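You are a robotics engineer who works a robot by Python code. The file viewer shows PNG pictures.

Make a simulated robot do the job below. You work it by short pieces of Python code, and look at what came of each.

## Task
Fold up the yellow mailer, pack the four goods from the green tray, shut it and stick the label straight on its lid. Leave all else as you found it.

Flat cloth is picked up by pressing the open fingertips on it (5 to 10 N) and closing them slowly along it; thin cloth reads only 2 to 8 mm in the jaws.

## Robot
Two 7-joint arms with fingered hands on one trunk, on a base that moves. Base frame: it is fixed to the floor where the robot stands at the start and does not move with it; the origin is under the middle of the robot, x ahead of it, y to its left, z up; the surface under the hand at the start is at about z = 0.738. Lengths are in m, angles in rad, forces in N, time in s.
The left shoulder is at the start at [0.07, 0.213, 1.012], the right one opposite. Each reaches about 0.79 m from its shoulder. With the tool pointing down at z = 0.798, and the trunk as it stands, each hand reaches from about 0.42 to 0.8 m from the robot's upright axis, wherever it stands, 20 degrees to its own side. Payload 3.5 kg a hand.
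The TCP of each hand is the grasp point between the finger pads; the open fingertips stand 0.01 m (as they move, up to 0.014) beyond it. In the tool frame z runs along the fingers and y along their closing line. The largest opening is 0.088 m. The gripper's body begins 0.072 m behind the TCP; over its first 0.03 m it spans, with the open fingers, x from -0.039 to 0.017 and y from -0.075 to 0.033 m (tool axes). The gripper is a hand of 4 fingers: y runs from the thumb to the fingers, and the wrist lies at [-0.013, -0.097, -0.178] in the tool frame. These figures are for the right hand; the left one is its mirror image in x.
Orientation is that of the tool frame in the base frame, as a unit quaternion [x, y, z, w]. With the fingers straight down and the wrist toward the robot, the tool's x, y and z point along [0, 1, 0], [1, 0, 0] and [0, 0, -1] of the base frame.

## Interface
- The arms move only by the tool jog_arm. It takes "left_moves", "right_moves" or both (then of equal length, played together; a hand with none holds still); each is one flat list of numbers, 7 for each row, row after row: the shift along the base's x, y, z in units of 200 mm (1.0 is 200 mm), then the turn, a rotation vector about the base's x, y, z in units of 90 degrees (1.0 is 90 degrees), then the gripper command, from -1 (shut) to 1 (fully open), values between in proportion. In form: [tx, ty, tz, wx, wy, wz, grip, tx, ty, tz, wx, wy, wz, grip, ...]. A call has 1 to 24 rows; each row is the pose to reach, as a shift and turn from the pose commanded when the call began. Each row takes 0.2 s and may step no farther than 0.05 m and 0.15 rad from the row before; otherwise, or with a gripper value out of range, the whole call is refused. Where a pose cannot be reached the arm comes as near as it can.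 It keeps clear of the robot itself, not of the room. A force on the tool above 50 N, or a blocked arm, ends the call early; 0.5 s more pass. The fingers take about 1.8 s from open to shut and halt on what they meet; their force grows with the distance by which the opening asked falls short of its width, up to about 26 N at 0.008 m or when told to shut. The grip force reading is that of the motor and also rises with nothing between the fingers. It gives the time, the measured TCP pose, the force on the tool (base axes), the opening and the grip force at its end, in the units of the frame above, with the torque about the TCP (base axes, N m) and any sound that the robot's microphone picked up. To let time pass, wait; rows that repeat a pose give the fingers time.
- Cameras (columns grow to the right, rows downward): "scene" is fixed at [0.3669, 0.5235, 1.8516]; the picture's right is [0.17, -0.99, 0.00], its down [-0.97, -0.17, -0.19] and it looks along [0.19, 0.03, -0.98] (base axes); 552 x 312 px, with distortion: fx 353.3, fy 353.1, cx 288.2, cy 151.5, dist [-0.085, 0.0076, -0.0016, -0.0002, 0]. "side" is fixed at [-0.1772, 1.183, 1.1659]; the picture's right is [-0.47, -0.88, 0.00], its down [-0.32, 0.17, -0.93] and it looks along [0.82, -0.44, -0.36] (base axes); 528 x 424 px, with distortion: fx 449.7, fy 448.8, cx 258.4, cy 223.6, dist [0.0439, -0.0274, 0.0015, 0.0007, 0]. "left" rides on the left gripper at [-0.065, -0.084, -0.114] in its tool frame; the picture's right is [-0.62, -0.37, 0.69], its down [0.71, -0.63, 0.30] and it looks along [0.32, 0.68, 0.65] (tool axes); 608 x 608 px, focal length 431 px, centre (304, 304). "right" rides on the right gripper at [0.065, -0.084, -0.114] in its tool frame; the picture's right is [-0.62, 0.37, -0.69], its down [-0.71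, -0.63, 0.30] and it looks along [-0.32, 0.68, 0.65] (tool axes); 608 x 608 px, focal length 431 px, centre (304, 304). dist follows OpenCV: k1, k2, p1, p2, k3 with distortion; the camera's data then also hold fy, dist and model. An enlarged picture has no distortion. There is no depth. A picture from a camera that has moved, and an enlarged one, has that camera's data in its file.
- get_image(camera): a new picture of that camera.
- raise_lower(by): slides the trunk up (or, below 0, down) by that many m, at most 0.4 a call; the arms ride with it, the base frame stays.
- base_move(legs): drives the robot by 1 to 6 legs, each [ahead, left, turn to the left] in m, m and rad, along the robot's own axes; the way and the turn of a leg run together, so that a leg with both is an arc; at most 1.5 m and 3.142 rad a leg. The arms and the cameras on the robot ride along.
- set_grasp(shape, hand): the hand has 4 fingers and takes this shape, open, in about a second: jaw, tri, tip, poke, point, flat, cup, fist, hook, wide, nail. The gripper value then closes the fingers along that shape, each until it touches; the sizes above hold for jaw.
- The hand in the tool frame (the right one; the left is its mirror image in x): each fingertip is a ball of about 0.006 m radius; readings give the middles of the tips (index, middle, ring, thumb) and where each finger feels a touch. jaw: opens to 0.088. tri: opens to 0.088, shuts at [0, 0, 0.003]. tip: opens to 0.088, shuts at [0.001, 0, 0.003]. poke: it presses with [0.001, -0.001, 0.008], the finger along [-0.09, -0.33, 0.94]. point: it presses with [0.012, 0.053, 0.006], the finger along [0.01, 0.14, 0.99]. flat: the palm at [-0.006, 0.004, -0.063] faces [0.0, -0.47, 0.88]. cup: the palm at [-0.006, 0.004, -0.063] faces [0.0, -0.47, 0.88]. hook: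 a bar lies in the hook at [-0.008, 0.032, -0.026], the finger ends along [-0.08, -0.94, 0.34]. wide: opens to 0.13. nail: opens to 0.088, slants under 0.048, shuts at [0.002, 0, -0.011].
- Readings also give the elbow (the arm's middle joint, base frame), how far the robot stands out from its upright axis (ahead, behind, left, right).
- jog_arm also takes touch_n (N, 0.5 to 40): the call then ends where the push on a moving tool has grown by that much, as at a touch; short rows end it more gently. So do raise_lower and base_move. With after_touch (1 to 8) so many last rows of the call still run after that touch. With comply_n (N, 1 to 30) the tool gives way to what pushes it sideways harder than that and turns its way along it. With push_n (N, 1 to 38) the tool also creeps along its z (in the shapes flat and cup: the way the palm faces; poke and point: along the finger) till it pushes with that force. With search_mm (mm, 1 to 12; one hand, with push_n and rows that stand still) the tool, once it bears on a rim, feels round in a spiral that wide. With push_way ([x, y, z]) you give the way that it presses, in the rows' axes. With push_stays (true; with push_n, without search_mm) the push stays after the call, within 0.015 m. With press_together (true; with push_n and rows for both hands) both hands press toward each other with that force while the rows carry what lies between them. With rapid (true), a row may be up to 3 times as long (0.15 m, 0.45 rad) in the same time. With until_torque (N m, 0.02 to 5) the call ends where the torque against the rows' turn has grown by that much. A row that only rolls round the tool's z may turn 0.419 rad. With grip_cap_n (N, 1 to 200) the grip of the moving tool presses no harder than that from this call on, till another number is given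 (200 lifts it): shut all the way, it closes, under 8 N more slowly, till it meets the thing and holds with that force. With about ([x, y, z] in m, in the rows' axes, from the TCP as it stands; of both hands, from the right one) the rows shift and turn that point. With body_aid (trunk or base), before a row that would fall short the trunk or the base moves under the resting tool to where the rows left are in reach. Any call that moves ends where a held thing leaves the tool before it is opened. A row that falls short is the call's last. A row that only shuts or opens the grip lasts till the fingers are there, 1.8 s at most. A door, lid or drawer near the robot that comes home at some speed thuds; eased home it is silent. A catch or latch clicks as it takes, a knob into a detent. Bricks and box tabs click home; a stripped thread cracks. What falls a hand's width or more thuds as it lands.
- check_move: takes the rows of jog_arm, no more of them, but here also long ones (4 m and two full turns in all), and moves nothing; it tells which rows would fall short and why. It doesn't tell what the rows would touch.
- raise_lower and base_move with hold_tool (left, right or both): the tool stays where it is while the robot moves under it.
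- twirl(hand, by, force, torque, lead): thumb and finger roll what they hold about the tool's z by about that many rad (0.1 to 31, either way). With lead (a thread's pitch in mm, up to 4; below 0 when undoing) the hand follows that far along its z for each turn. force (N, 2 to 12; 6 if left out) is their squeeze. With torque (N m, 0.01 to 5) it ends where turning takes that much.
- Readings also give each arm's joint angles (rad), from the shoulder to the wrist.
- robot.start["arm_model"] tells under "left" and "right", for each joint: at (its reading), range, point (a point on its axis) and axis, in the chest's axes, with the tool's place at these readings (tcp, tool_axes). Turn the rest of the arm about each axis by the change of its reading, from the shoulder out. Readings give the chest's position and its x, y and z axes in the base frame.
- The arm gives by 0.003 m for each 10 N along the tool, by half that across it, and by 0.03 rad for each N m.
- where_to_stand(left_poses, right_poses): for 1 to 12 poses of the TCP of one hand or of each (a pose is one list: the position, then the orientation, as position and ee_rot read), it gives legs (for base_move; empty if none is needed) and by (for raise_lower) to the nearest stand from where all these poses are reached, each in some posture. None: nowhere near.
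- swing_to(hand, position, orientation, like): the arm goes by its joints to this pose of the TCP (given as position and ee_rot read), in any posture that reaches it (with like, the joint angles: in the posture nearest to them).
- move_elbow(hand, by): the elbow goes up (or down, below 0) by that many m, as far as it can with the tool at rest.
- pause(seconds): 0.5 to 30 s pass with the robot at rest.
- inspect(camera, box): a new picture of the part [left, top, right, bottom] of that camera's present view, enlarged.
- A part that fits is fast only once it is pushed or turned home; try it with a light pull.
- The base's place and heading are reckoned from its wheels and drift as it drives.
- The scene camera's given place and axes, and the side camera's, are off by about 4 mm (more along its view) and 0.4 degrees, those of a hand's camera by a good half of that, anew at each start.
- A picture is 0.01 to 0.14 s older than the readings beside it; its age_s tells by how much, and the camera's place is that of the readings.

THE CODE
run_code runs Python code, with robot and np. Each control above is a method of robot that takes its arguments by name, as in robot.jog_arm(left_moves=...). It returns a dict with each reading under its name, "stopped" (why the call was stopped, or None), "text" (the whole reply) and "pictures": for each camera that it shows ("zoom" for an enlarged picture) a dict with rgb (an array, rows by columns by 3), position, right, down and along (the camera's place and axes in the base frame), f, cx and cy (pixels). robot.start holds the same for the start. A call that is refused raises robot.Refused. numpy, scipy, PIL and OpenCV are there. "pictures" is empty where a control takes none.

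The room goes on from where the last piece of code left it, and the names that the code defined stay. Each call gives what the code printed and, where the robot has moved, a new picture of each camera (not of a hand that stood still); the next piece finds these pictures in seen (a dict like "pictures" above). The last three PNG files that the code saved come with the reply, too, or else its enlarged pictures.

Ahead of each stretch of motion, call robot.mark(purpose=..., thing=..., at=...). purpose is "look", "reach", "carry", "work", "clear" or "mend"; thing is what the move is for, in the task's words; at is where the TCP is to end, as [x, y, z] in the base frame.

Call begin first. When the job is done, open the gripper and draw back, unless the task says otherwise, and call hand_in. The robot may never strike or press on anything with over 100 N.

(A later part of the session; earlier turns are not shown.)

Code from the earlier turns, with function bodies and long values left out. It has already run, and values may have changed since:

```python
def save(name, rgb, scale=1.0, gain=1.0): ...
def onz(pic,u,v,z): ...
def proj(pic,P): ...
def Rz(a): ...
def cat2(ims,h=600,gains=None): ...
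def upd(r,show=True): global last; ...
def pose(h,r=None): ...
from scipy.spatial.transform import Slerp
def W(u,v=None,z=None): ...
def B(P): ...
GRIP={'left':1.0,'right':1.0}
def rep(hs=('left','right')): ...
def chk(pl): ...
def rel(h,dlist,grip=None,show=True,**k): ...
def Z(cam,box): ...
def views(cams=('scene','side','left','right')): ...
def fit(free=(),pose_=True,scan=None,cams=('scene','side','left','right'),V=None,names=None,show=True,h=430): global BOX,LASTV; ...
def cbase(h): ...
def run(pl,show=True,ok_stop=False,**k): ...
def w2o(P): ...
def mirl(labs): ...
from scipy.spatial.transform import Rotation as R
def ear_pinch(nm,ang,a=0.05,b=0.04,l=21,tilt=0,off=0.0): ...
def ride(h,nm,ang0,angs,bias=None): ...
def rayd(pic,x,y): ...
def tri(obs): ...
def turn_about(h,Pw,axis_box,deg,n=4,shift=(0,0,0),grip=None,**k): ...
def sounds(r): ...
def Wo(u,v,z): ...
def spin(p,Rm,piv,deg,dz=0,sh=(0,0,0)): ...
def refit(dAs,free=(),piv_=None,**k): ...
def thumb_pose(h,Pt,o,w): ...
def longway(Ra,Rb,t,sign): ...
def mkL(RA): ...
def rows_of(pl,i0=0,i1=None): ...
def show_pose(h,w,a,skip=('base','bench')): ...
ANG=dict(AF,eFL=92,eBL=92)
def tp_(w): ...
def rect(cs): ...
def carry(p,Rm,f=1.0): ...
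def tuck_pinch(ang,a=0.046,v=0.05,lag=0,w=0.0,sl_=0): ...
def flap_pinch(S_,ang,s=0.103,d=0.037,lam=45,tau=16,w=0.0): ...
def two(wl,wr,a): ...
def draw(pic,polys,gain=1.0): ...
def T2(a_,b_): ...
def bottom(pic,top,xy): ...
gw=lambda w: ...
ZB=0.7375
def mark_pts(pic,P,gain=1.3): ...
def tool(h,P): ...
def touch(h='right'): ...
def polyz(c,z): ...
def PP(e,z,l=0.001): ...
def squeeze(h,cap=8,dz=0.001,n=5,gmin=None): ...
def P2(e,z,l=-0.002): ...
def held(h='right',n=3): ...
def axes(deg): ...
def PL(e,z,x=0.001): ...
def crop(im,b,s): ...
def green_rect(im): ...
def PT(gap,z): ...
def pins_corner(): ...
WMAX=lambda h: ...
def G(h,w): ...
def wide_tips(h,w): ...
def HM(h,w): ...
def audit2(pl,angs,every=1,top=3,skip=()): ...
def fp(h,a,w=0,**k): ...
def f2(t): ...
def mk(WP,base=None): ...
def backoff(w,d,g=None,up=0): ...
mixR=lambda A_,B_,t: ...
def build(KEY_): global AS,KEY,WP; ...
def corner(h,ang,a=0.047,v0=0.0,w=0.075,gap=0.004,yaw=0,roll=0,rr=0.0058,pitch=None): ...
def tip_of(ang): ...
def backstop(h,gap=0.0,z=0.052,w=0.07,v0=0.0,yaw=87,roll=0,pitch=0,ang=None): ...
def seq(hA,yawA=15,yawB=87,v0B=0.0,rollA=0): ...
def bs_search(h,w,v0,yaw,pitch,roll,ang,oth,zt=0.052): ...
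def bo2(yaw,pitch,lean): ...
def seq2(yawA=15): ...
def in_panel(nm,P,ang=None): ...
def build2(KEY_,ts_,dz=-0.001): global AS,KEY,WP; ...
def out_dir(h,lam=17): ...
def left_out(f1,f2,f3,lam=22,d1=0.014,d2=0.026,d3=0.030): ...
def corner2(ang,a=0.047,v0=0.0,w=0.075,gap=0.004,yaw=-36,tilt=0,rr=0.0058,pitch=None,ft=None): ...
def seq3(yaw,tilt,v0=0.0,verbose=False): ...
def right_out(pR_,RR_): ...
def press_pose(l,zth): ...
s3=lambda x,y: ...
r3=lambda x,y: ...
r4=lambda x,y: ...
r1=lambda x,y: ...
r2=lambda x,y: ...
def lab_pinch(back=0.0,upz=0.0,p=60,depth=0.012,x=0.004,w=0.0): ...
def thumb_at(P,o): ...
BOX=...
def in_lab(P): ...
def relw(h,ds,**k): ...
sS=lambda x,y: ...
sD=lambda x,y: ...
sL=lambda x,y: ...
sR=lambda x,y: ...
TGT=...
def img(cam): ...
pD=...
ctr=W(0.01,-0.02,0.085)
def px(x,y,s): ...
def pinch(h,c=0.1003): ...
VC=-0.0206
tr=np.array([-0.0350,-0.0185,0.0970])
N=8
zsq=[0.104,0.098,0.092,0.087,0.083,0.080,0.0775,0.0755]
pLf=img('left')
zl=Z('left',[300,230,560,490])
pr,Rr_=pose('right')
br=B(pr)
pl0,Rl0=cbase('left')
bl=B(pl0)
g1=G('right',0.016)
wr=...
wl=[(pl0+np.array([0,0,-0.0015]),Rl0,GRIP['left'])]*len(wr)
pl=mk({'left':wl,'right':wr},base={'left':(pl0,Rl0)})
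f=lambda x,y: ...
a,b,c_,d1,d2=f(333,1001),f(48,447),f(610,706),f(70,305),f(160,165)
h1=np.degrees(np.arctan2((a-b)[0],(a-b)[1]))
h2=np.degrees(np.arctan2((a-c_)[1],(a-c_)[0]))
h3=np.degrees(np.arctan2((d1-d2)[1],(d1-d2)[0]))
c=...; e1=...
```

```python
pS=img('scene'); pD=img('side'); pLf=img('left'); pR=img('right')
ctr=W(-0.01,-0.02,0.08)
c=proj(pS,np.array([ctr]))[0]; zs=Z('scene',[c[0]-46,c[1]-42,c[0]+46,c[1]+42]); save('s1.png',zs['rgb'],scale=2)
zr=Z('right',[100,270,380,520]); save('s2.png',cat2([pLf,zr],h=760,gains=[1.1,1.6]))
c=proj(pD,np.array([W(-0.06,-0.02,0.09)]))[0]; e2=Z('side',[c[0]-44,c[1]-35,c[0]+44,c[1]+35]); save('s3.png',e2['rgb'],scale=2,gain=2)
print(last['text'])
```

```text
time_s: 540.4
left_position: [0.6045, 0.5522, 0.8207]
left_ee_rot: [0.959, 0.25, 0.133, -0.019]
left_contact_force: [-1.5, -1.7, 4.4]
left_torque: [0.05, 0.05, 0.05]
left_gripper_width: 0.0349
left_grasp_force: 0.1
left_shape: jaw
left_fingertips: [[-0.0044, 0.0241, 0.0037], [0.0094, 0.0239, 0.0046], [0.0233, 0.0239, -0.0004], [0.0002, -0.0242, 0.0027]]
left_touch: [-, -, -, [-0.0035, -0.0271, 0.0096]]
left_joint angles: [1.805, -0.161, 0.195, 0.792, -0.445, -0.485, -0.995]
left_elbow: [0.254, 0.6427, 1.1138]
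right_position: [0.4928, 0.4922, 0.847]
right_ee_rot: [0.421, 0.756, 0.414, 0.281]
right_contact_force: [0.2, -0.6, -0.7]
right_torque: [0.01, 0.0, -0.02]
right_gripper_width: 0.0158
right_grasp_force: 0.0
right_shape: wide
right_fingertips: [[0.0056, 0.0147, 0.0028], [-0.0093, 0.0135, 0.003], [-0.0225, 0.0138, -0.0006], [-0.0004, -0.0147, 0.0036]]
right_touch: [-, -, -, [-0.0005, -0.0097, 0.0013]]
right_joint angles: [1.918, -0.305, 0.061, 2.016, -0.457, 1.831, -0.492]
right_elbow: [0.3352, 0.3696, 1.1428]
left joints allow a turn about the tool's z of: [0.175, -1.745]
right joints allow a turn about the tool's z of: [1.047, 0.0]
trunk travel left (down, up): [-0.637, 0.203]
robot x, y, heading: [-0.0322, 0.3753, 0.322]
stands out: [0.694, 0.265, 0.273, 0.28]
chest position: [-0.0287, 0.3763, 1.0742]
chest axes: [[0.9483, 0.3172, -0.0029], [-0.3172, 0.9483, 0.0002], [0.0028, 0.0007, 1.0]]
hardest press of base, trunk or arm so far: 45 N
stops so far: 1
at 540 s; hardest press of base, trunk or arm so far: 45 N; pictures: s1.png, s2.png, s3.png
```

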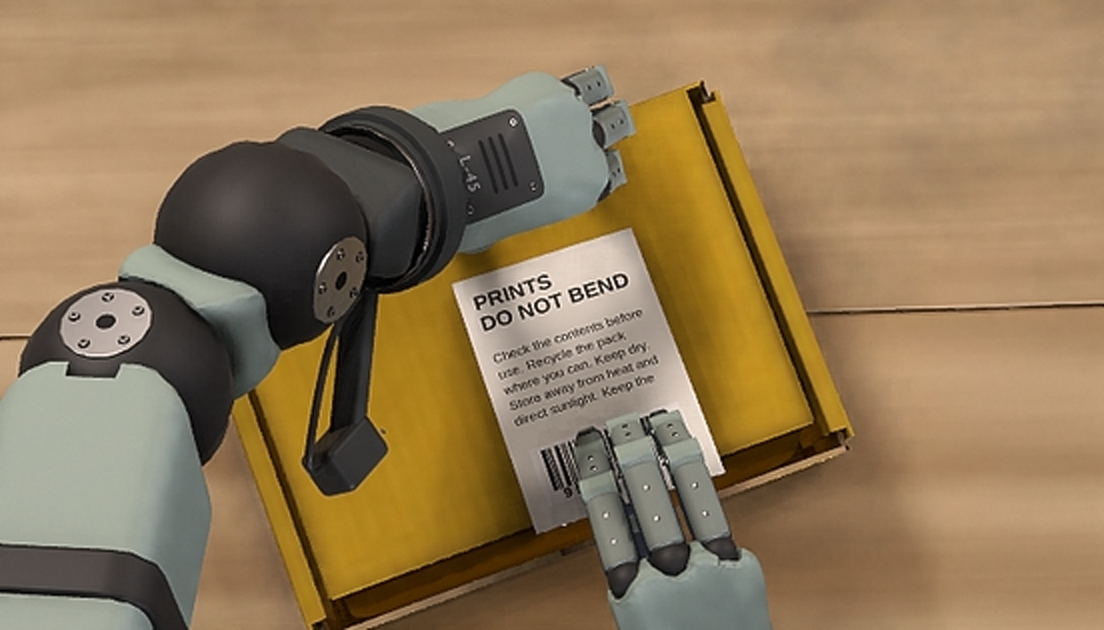

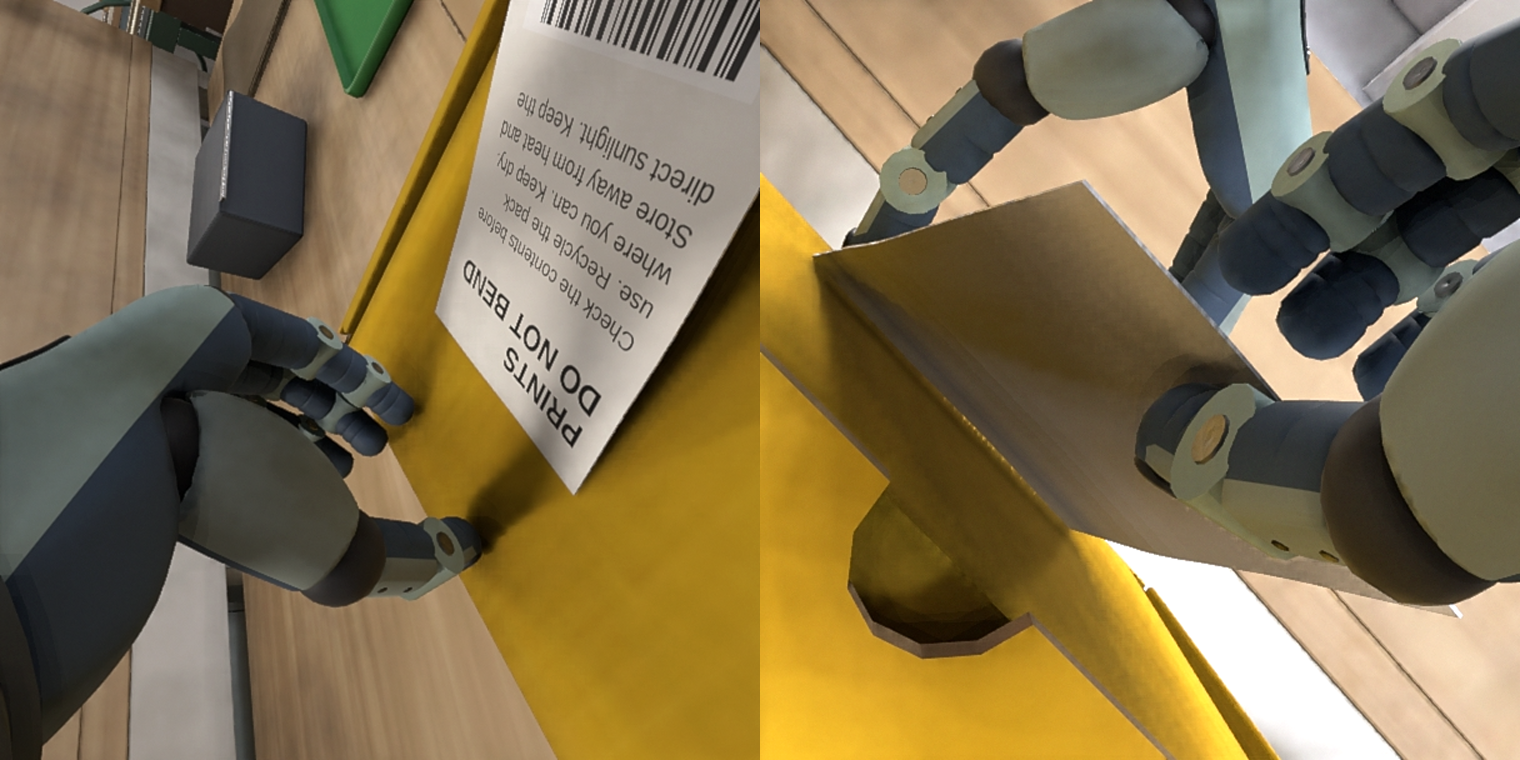

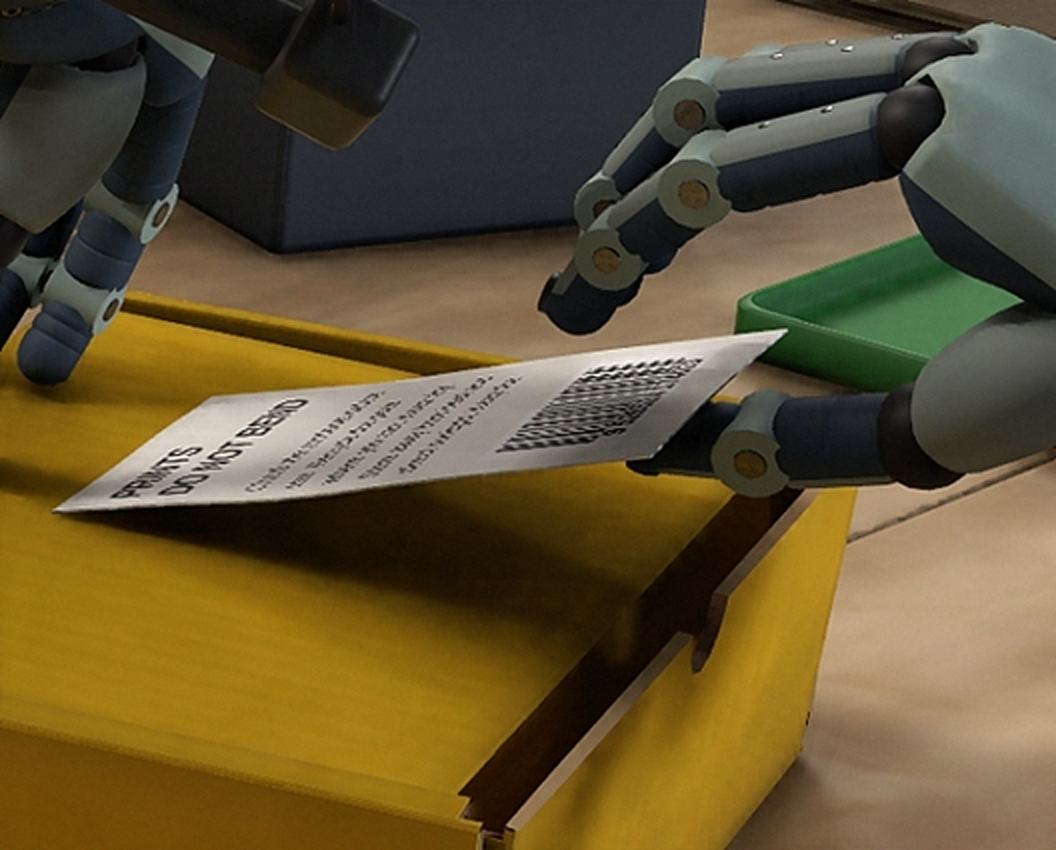

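```python
O_old,A_old=BOX['O'].copy(),BOX['A']
for n,xy,z in (('back r',(686,88),0.070),('back m',(634,106),0.070),('front r',(812,424),0.066),('front l',(329,601),0.066)):
    print(n,B(onz(zs,*px(*xy,2),ZB+z)))
BOX=dict(O=W(-0.017,0,0),A=A_old)
V=views(); fit([],V=V,show=False); fit([],V=V,h=330)
print('moved',(BOX['O']-O_old)@Rz(A_old),np.degrees(BOX['A']-A_old))
for n,xy,z in (('back r',(686,88),0.070),('back m',(634,106),0.070),('front r',(812,424),0.066),('front l',(329,601),0.066)):
    print(n,B(onz(zs,*px(*xy,2),ZB+z)))
s=760/608
FL,e_=tri([(zs,px(453,284,2)),(pLf,px(575,494,s)),(e2,px(53,511,2))]); print('FL',B(FL),e_)
FR,e_=tri([(zs,px(631,229,2)),(pLf,px(436,313,s)),(e2,px(212,396,2))]); print('FR',B(FR),e_)
NL,e_=tri([(zs,px(537,533,2)),(zr,px(1084-760,180,s))]); print('NL',B(NL),e_)
NR,e_=tri([(zs,px(725,473,2)),(e2,px(787,330,2))]); print('NR',B(NR),e_)
rep(); print(tool('right',np.array([FL,FR,NL,NR])))
```

```text
back r [ 0.065  -0.1039  0.07  ]
back m [ 0.0646 -0.0813  0.07  ]
front r [-0.0813 -0.1057  0.066 ]
front l [-0.0864  0.0991  0.066 ]
box [0.5319 0.54  ] 31.05 moved [-2.2  2. ] 1.61 {'front': 86.1, 'eFL': 90.0, 'eFR': 90.5, 'back': 85.5, 'lid': 96.5, 'dR': 89.0, 'eBR': 90.5, 'eBL': 90.0, 'tuck': 84.0, 'oR': 90.0, 'rR': 90.0, 'iR': 89.5, 'oL': 90.0, 'rL': 90.0, 'iL': 90.0, 'dL': 89.0} med 1.35 n 165
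box [0.5319 0.5399] 31.05 moved [ 0. -0.] 0.0 {'front': 86.1, 'eFL': 90.0, 'eFR': 90.5, 'back': 85.5, 'lid': 96.5, 'dR': 89.0, 'eBR': 90.5, 'eBL': 90.0, 'tuck': 84.0, 'oR': 90.0, 'rR': 90.0, 'iR': 89.5, 'oL': 90.0, 'rL': 90.0, 'iL': 90.0, 'dL': 89.0} med 1.35 n 165
moved [-0.0192  0.002   0.    ] 1.6093449915230846
back r [ 0.0811 -0.1082  0.07  ]
back m [ 0.0814 -0.0856  0.07  ]
front r [-0.0651 -0.1059  0.066 ]
front l [-0.0644  0.099   0.066 ]
FL [0.0375 0.0093 0.0689] 0.0006713665762817046
FR [ 0.034  -0.066   0.0695] 0.0005521108814278077
NL [-0.071   0.0155  0.1046] 0.0007839728375139106
NR [-0.0744 -0.061   0.1045] 0.00028077937426342433
t 540.4 stopped: None ["left joints allow a turn about the tool's z of: [0.175, -1.745]", "right joints allow a turn about the tool's z of: [1.047, 0.0]", 'hardest press of base, trunk or arm so far: 45 N', 'stops so far: 1']
  left tcp [ 0.0685 -0.0269  0.0832] idx [ 0.0644 -0.051   0.0792] thb [ 0.0703 -0.0029  0.0799] F [-2.2 -0.7  4.4] w 0.0349 g 0.1 q [ 1.8  -0.16  0.2   0.79 -0.44 -0.48 -1.  ] {'left_touch': [None, None, None, [-0.0035, -0.0271, 0.0096]]}
  right tcp [-0.0581 -0.0207  0.1095] idx [-0.0482 -0.0146  0.1204] thb [-0.0624 -0.0221  0.095 ] F [-0.1 -0.6 -0.7] w 0.0158 g 0.0 q [ 1.92 -0.3   0.06  2.02 -0.46  1.83 -0.49] {'right_touch': [None, None, None, [-0.0005, -0.0097, 0.0013]]}
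[[ 0.036   0.0145  0.1009]
 [-0.0392  0.0095  0.1026]
 [ 0.0361 -0.0089 -0.0111]
 [-0.0402 -0.0145 -0.0089]]
at 540 s; hardest press of base, trunk or arm so far: 45 N; pictures: fit.png
```

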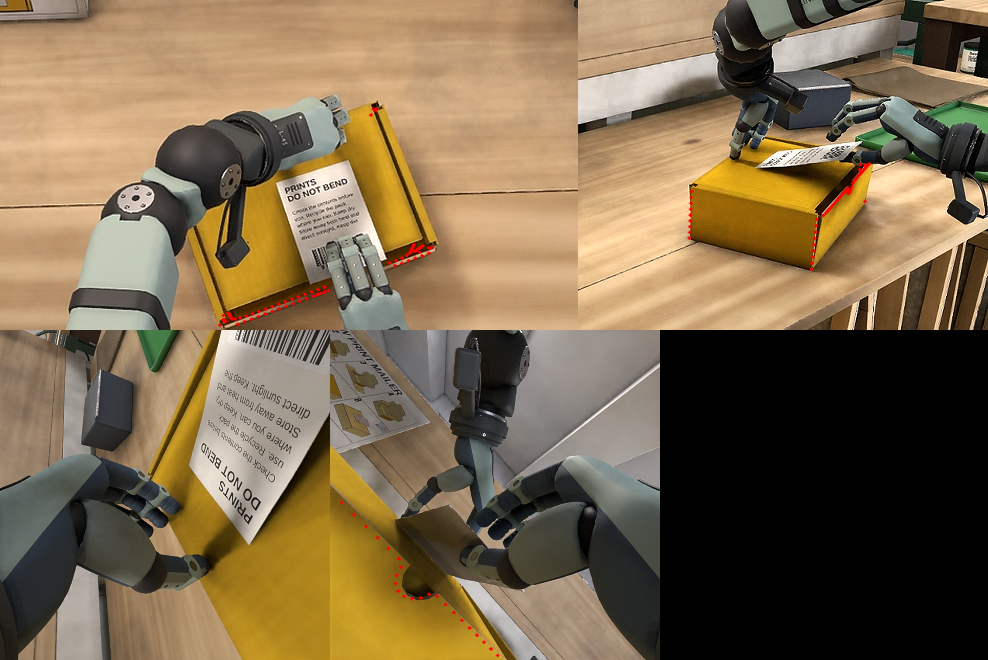

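```python
BOX['O']=W(0,-0.002,0); uu=Rz(BOX['A'])[:,0]; vv=Rz(BOX['A'])[:,1]
VC=-0.020; UF=0.0625
TGT=np.array([W(UF,VC+0.038,0.0703),W(UF,VC-0.038,0.0703),W(UF-0.115,VC-0.038,0.0662),W(UF-0.115,VC+0.038,0.0662)])
pr,Rr_=pose('right'); pl0,Rl0=cbase('left'); bl=B(pl0); print(bl)
oL=bo2(-90,1,15)
path=[(0.0,0.007),(0.15,0.014),(0.5,0.020),(0.85,0.023),(1,0.024),(1,0.024)]
wl=[(W(bl[0]+(0.047-bl[0])*s_,bl[1]+(VC-bl[1])*s_,bl[2]+dz),Slerp([0,1],R.from_matrix([Rl0,oL]))(s_).as_matrix(),GRIP['left']) for s_,dz in path]
wr=[(pr,Rr_,-1)]*len(wl)
pl=mk({'left':wl,'right':wr},base={'left':(pl0,Rl0)}); print(chk(pl))
robot.mark(purpose='mend',thing='label',at=[float(x) for x in pr])
run(pl,ok_stop=True,grip_cap_n=8)
pLf=img('left'); pR=img('right'); ctr=W(0.0,-0.02,0.08)
c=proj(pS,np.array([ctr]))[0]; zs=Z('scene',[c[0]-46,c[1]-42,c[0]+46,c[1]+42]); save('s1.png',draw(zs,[TGT]),scale=2)
c=proj(pD,np.array([ctr]))[0]; e1=Z('side',[c[0]-55,c[1]-45,c[0]+55,c[1]+45]); save('s2.png',draw(e1,[TGT],gain=1.8),scale=2)
```

```text
[ 0.0696 -0.0246  0.081 ]
N=6 every row is in reach
t 542.8 stopped: None ["left joints allow a turn about the tool's z of: [0.524, -1.222]", "right joints allow a turn about the tool's z of: [1.047, 0.0]", 'hardest press of base, trunk or arm so far: 45 N', 'stops so far: 1']
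  left tcp [ 0.0464 -0.0189  0.1051] idx [ 0.0429 -0.0431  0.1009] thb [0.0469 0.0068 0.1018] F [-0.9  0.2  0.1] w 0.0359 g 0.2 q [ 1.97 -0.17  0.18  1.04 -0.44 -0.38 -0.96] {}
  right tcp [-0.0588 -0.0189  0.1097] idx [-0.0553 -0.0139  0.1082] thb [-0.0602 -0.0192  0.1036] F [-0.1 -0.1  0. ] w 0.0 g 7.4 q [ 1.92 -0.31  0.06  2.02 -0.46  1.84 -0.49] {'right_touch': [[0.004, -0.0021, 0.0022], [-0.0104, -0.0005, 0.0035], None, [-0.0008, -0.0019, 0.0015]]}
at 543 s; hardest press of base, trunk or arm so far: 45 N; pictures: scene, right, left, side, s1.png, s2.png
```

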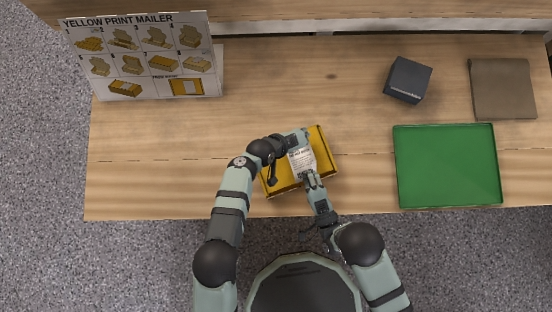

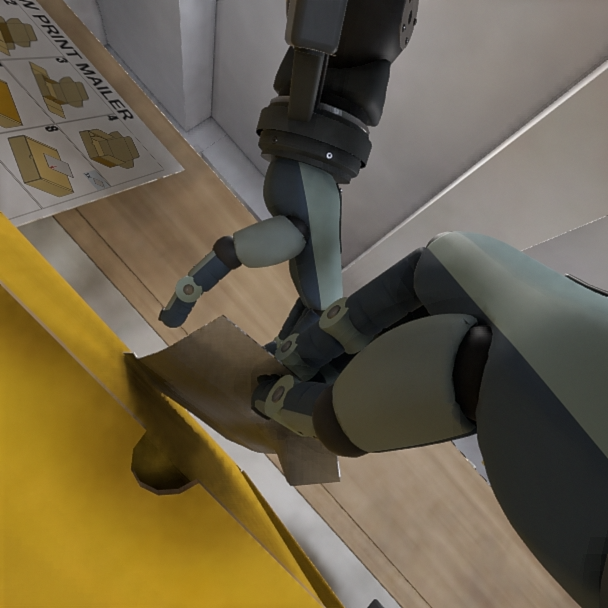

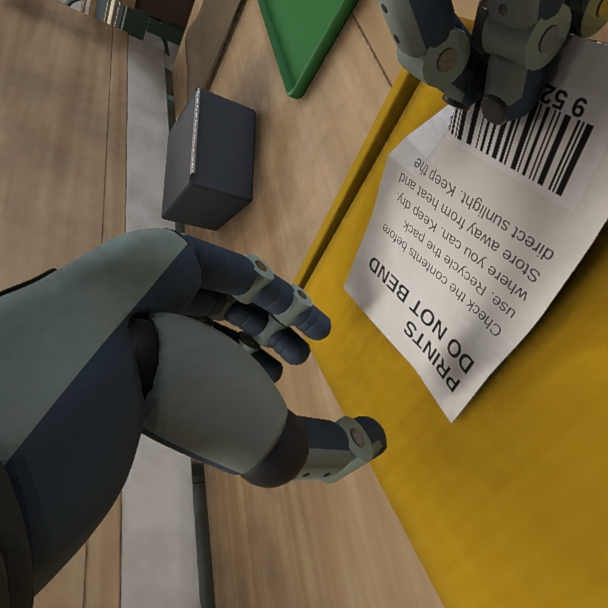

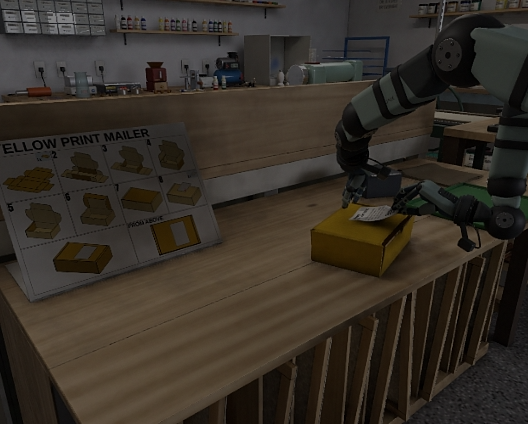

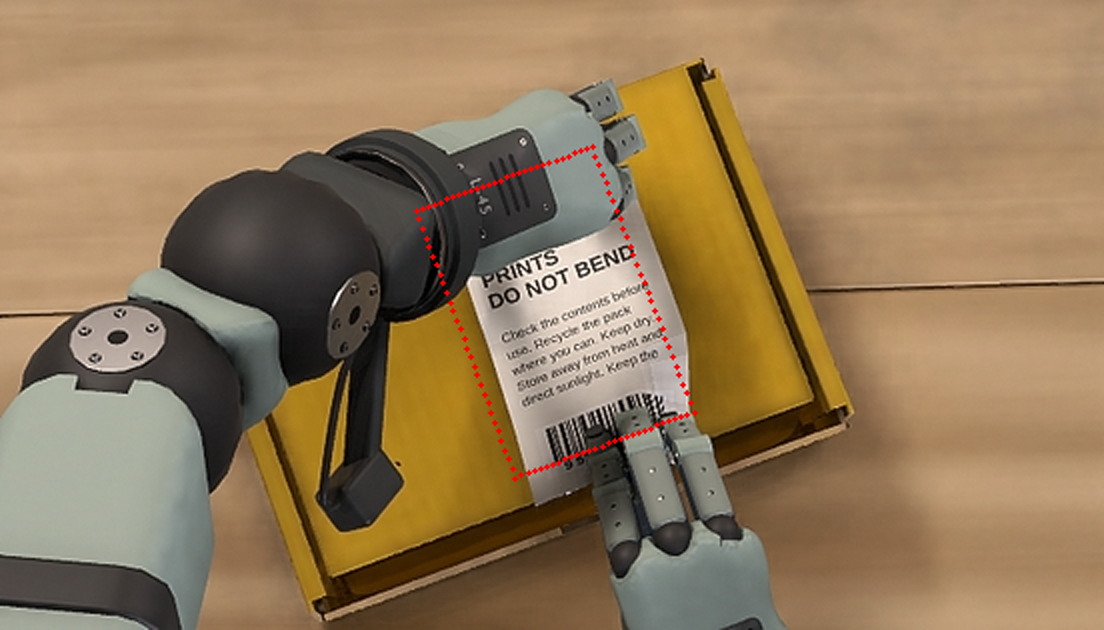

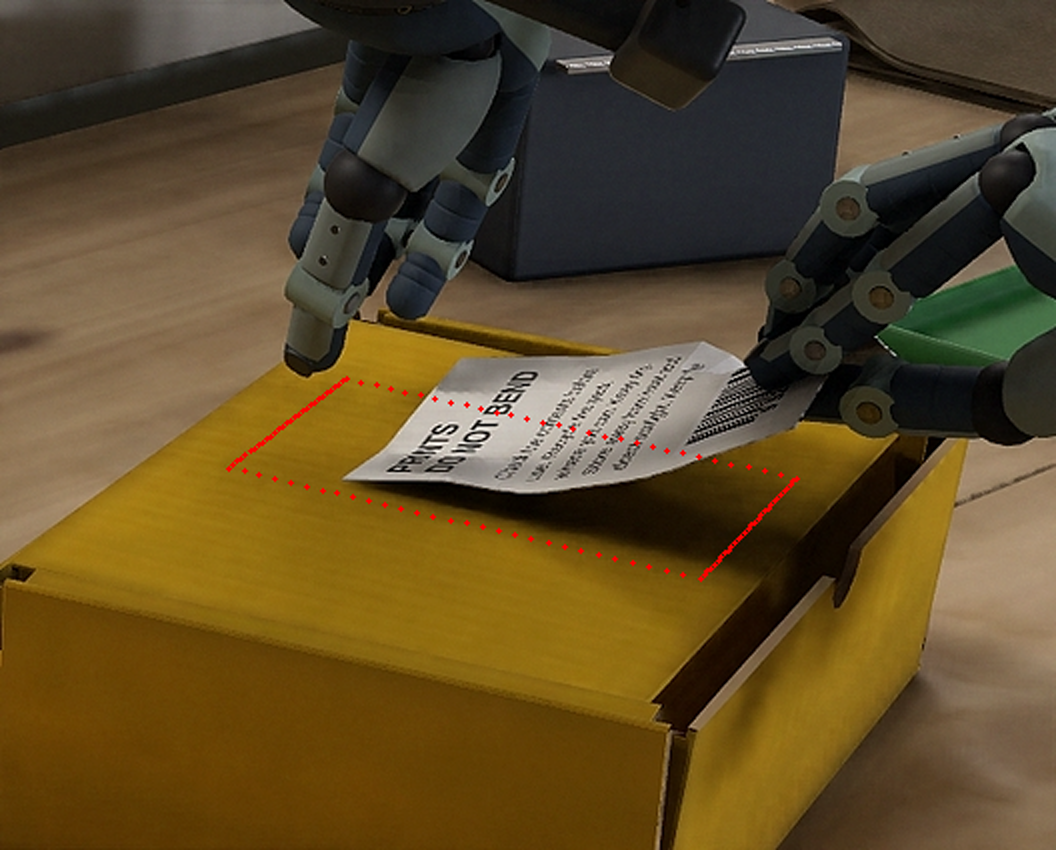

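```python
FL,e_=tri([(pLf,(452,421)),(e1,px(344,479,2))]); print('FL',B(FL),e_)
FR,e_=tri([(pLf,(344,288)),(e1,px(463,359,2))]); print('FR',B(FR),e_)
NL,e_=tri([(zs,px(534,506,2)),(pR,(223,315))]); print('NL',B(NL),e_)
print(np.linalg.norm(FL-FR),np.degrees(np.arctan2((B(FL)-B(FR))[0],(B(FL)-B(FR))[1])),np.degrees(np.arctan2((B(FL)-B(NL))[1],(B(FL)-B(NL))[0])))
zl=Z('left',[300,30,608,450]); save('s1.png',zl['rgb'],scale=1.6)
print(last['right_fingertips'])
```

```text
FL [0.0362 0.0091 0.0693] 0.0005827152267603682
FR [ 0.0344 -0.0645  0.0785] 0.0003173856217146223
NL [-0.0694  0.0171  0.1064] 0.0002273946469486624
0.07420935634150112 1.3716865030883725 -4.3344482294142
[[0.0052, 0.0008, 0.0035], [-0.0091, 0.0037, 0.0043], [-0.0224, -0.0011, -0.0005], [0.0001, -0.006, 0.0019]]
at 543 s; hardest press of base, trunk or arm so far: 45 N; pictures: s1.png
```

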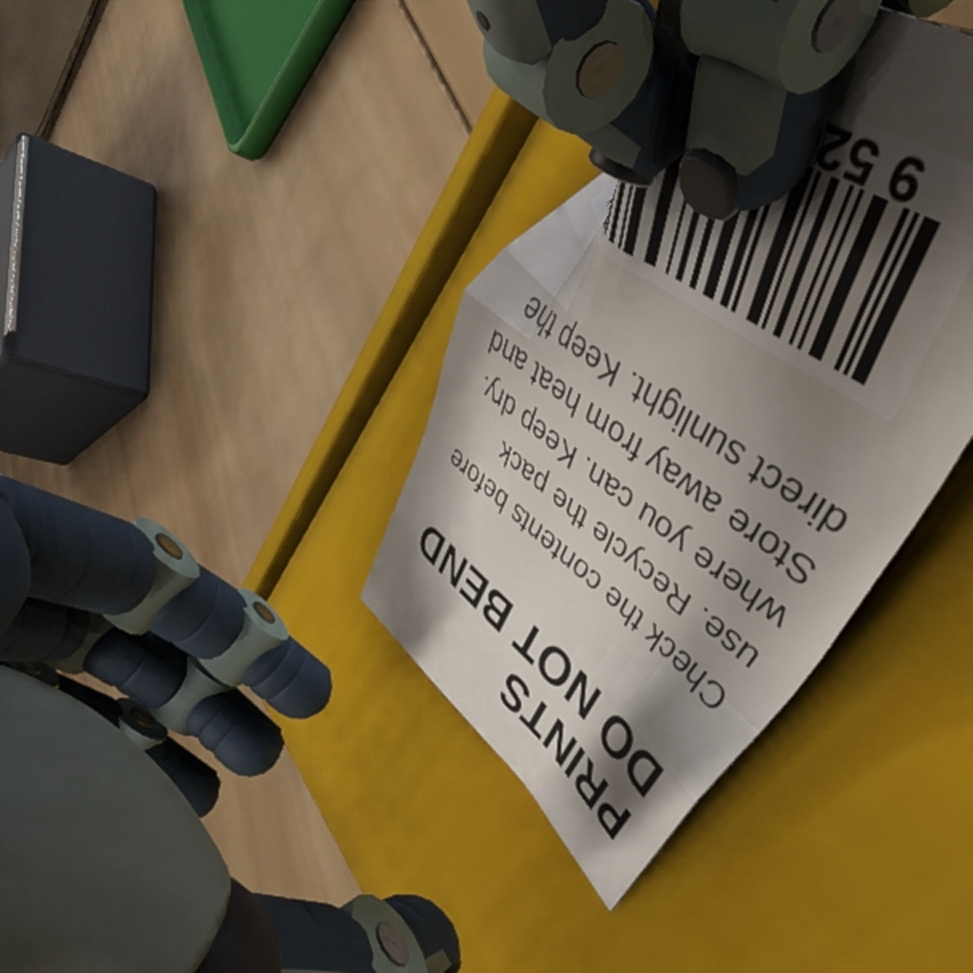

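```python
pr,Rr_=pose('right'); br=B(pr)
R1=Rz(np.radians(0.7))@R.from_rotvec(uu*np.radians(10)).as_matrix()@Rr_
tr=np.array([br[0]+0.0262,br[1]+0.0005,0.1065])
wr=[]
for s_,sr,dz in ((0.1,0.3,0.002),(0.3,0.6,0.004),(0.55,0.85,0.004),(0.8,1,0.003),(0.95,1,0.001),(1,1,0)):
    b=br+(tr-br)*s_; b[2]+=dz
    wr.append((W(*b),Slerp([0,1],R.from_matrix([Rr_,R1]))(sr).as_matrix(),-1))
pl=mk({'right':wr}); print(chk(pl)); audit2(pl,ANG,every=2)
if 'every row is in reach' in chk(pl):
    robot.mark(purpose='mend',thing='label',at=[float(x) for x in W(*tr)])
    run(pl,ok_stop=True)
    pLf=img('left'); pR=img('right')
    c=proj(pD,np.array([ctr]))[0]; e1=Z('side',[c[0]-55,c[1]-45,c[0]+55,c[1]+45]); save('s2.png',draw(e1,[TGT],gain=1.8),scale=2)
    save('s1.png',draw(pLf,[TGT]),scale=1.6)
```

```text
N=6 every row is in reach
0 r: thumb/front 29 thumb/lid 32 thumb/tuck 33
2 r: thumb/front 32 thumb/lid 32 thumb/tuck 34
4 r: thumb/lid 28 thumb/front 30 thumb/tuck 31
5 r: thumb/lid 26 thumb/front 29 thumb/tuck 30
t 544.4 stopped: None ["right joints allow a turn about the tool's z of: [3.316, -0.175]", 'hardest press of base, trunk or arm so far: 45 N', 'stops so far: 1']
  left tcp [ 0.0465 -0.019   0.105 ] F [0.2 1.1 1.1]
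  right tcp [-0.0338 -0.0181  0.1082] idx [-0.0303 -0.0129  0.1076] thb [-0.0352 -0.0174  0.1021] F [-0.5 -0.2 -1.1] w 0.0 g 8.0 q [ 1.9  -0.24  0.09  1.93 -0.43  1.74 -0.35] {'right_touch': [[0.0037, -0.0023, 0.0032], [-0.0097, -0.0013, 0.0028], None, [0.0, -0.0023, 0.0022]]}
at 544 s; hardest press of base, trunk or arm so far: 45 N; pictures: scene, right, side, s2.png, s1.png
```

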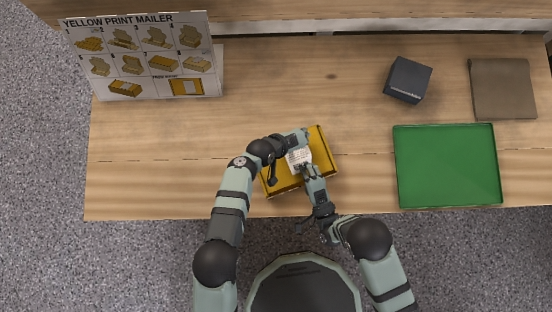

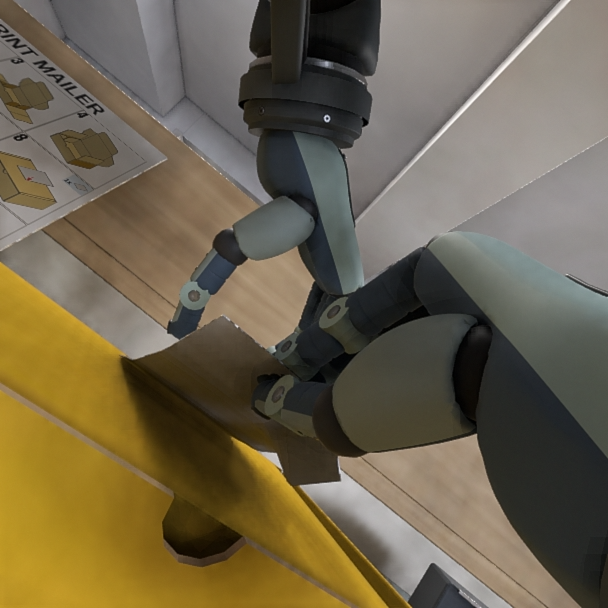

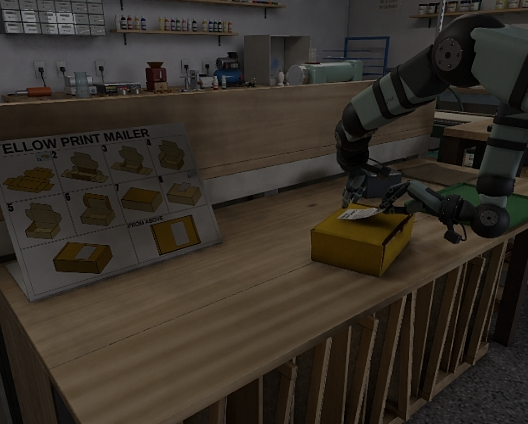

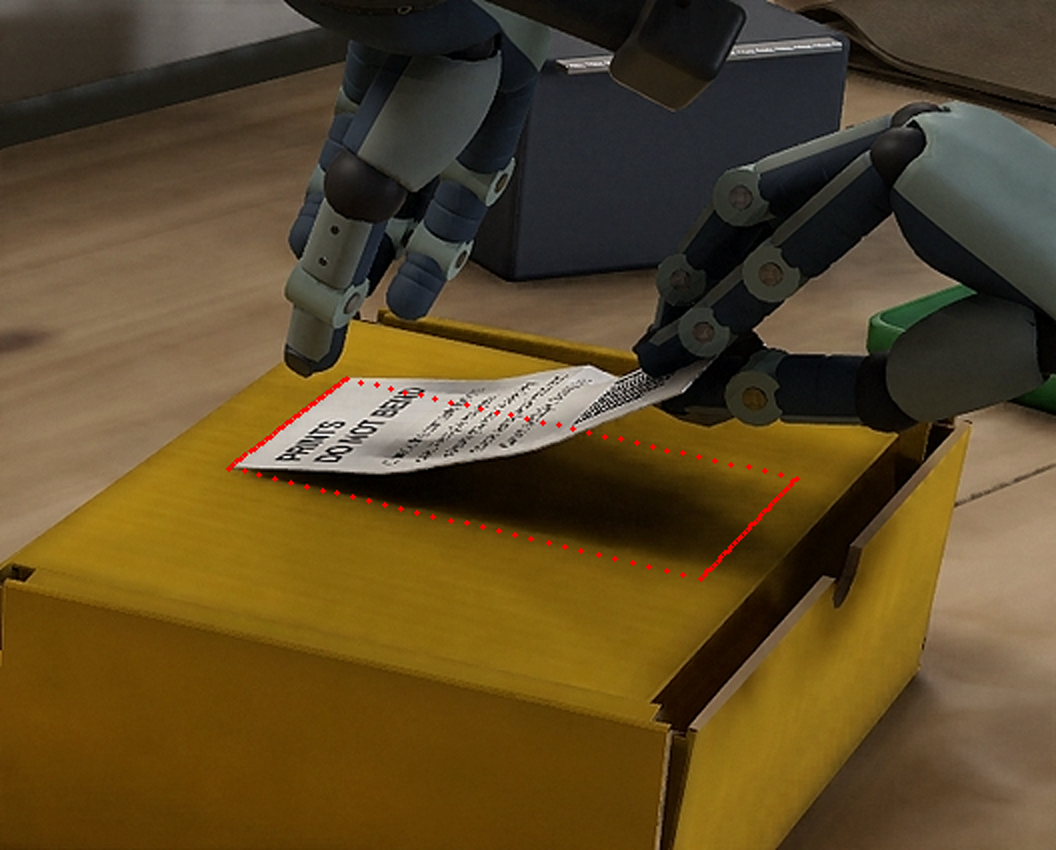

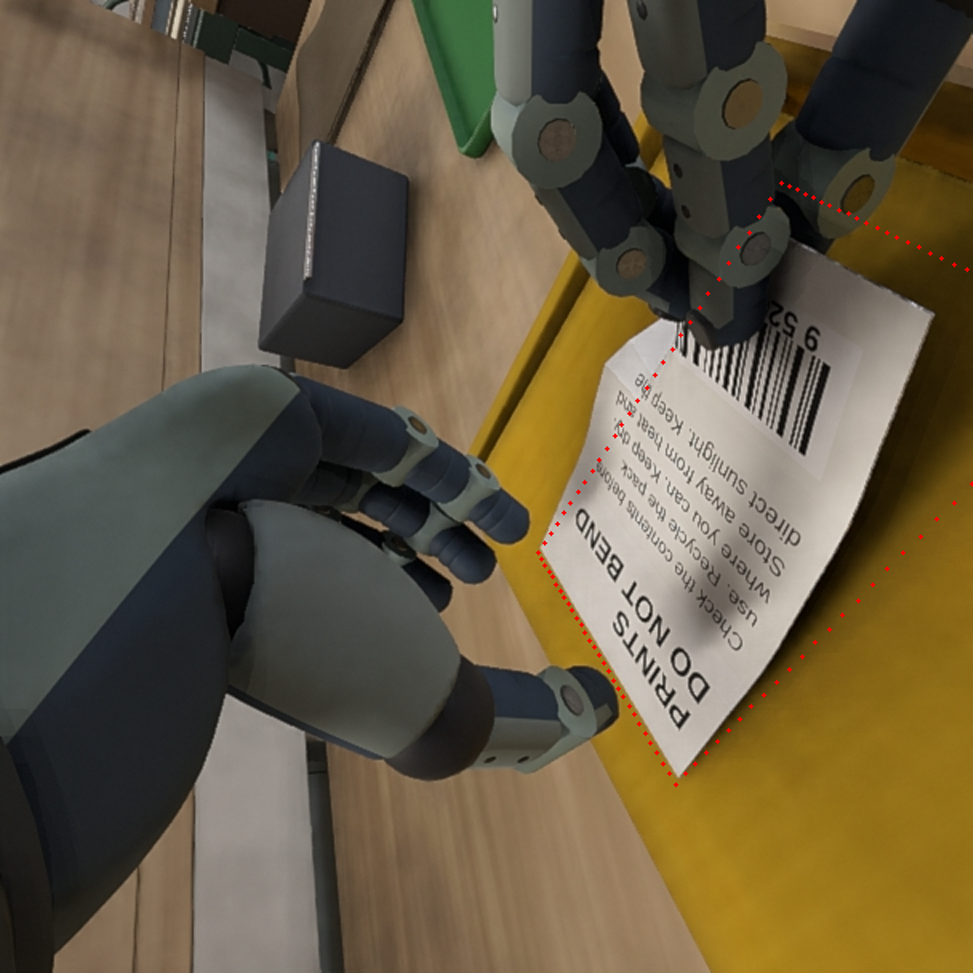

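```python
f=lambda x,y:B(onz(pLf,*px(x,y,1.6),ZB+0.0697))
a,b,l1,l2=f(679,776),f(543,553),f(710,972),f(497,556)
h1=np.degrees(np.arctan2((a-b)[0],(a-b)[1])); h0=np.degrees(np.arctan2((l1-l2)[0],(l1-l2)[1])); print(a,b,l1,l2,h1,h0)
assert abs(h1-h0)<2
pr,Rr_=pose('right'); br=B(pr); pl0,Rl0=pose('left'); bl=B(pl0)
tr=np.array([-0.0356,br[1]-0.0003,0.0965]); N=6
wr=[(W(*(br+(tr-br)*min(1,i/4))),Rr_,-1) for i in range(1,N+1)]
zsq=[0.100,0.094,0.089,0.085,0.083,0.082]
wl=[(W(bl[0]+(0.046-bl[0])*min(1,(i+1)/3),bl[1]+(-0.020-bl[1])*min(1,(i+1)/3),z),Rl0,GRIP['left']) for i,z in enumerate(zsq)]
pl=mk({'left':wl,'right':wr}); print(chk(pl))
robot.mark(purpose='work',thing='label',at=[float(x) for x in W(0.046,-0.020,0.080)])
run(pl)
r=rel('left',[[0,0,0]]*8,push_n=16,push_way=[0,0,-1]); print(r.get('left_mean force'))
pLf=img('left'); pR=img('right')
c=proj(pD,np.array([ctr]))[0]; e1=Z('side',[c[0]-55,c[1]-45,c[0]+55,c[1]+45]); save('s2.png',draw(e1,[TGT],gain=1.8),scale=2)
zl=Z('left',[290,220,570,500]); save('s1.png',zl['rgb'],scale=1.6)
```

```text
[0.0607 0.0172 0.0697] [ 0.0613 -0.0566  0.0697] [0.0808 0.0489 0.0697] [ 0.079  -0.074   0.0697] -0.4553744388275357 0.834691305180733
N=6 every row is in reach
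t 546.1 stopped: None ["left joints allow a turn about the tool's z of: [0.524, -1.396]", "right joints allow a turn about the tool's z of: [3.316, -0.175]", 'hardest press of base, trunk or arm so far: 45 N', 'stops so far: 1']
  left tcp [ 0.0455 -0.019   0.082 ] idx [ 0.042  -0.0432  0.0778] thb [0.0468 0.006  0.0799] F [0.1 0.3 1.3] w 0.0359 g 0.1 q [ 1.92 -0.18  0.17  1.03 -0.44 -0.35 -0.98] {'left_touch': [[-0.0083, 0.0244, 0.0098], None, None, [-0.0028, -0.0288, 0.0105]]}
  right tcp [-0.0372 -0.019   0.0946] idx [-0.0337 -0.0137  0.095 ] thb [-0.0372 -0.0184  0.0879] F [ 0.3 -0.2  1.3] w 0.0 g 7.6 q [ 1.86 -0.25  0.08  1.91 -0.42  1.76 -0.34] {'right_touch': [[0.0051, -0.0004, 0.0041], [-0.0093, -0.0006, 0.0036], [-0.0209, -0.0041, 0.0006], [0.0011, -0.0019, 0.0032]]}
t 548.1 stopped: None ["left joints allow a turn about the tool's z of: [0.524, -1.396]", 'hardest press of base, trunk or arm so far: 45 N', 'stops so far: 1']
  left tcp [ 0.045  -0.0199  0.0817] idx [ 0.0413 -0.044   0.0773] thb [0.0463 0.0049 0.0784] F [-3.6  2.7 18. ] w 0.0342 g 0.1 q [ 1.91 -0.18  0.17  1.01 -0.44 -0.35 -0.98] {'left_touch': [[-0.008, 0.0254, 0.0094], None, None, [-0.0038, -0.0292, 0.0099]]}
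  right tcp [-0.0374 -0.0185  0.095 ] F [ 1.6  0.7 -0.2]
[-3.4, -0.09, 14.22]
at 548 s; hardest press of base, trunk or arm so far: 45 N; pictures: scene, right, left, side, s2.png, s1.png
```

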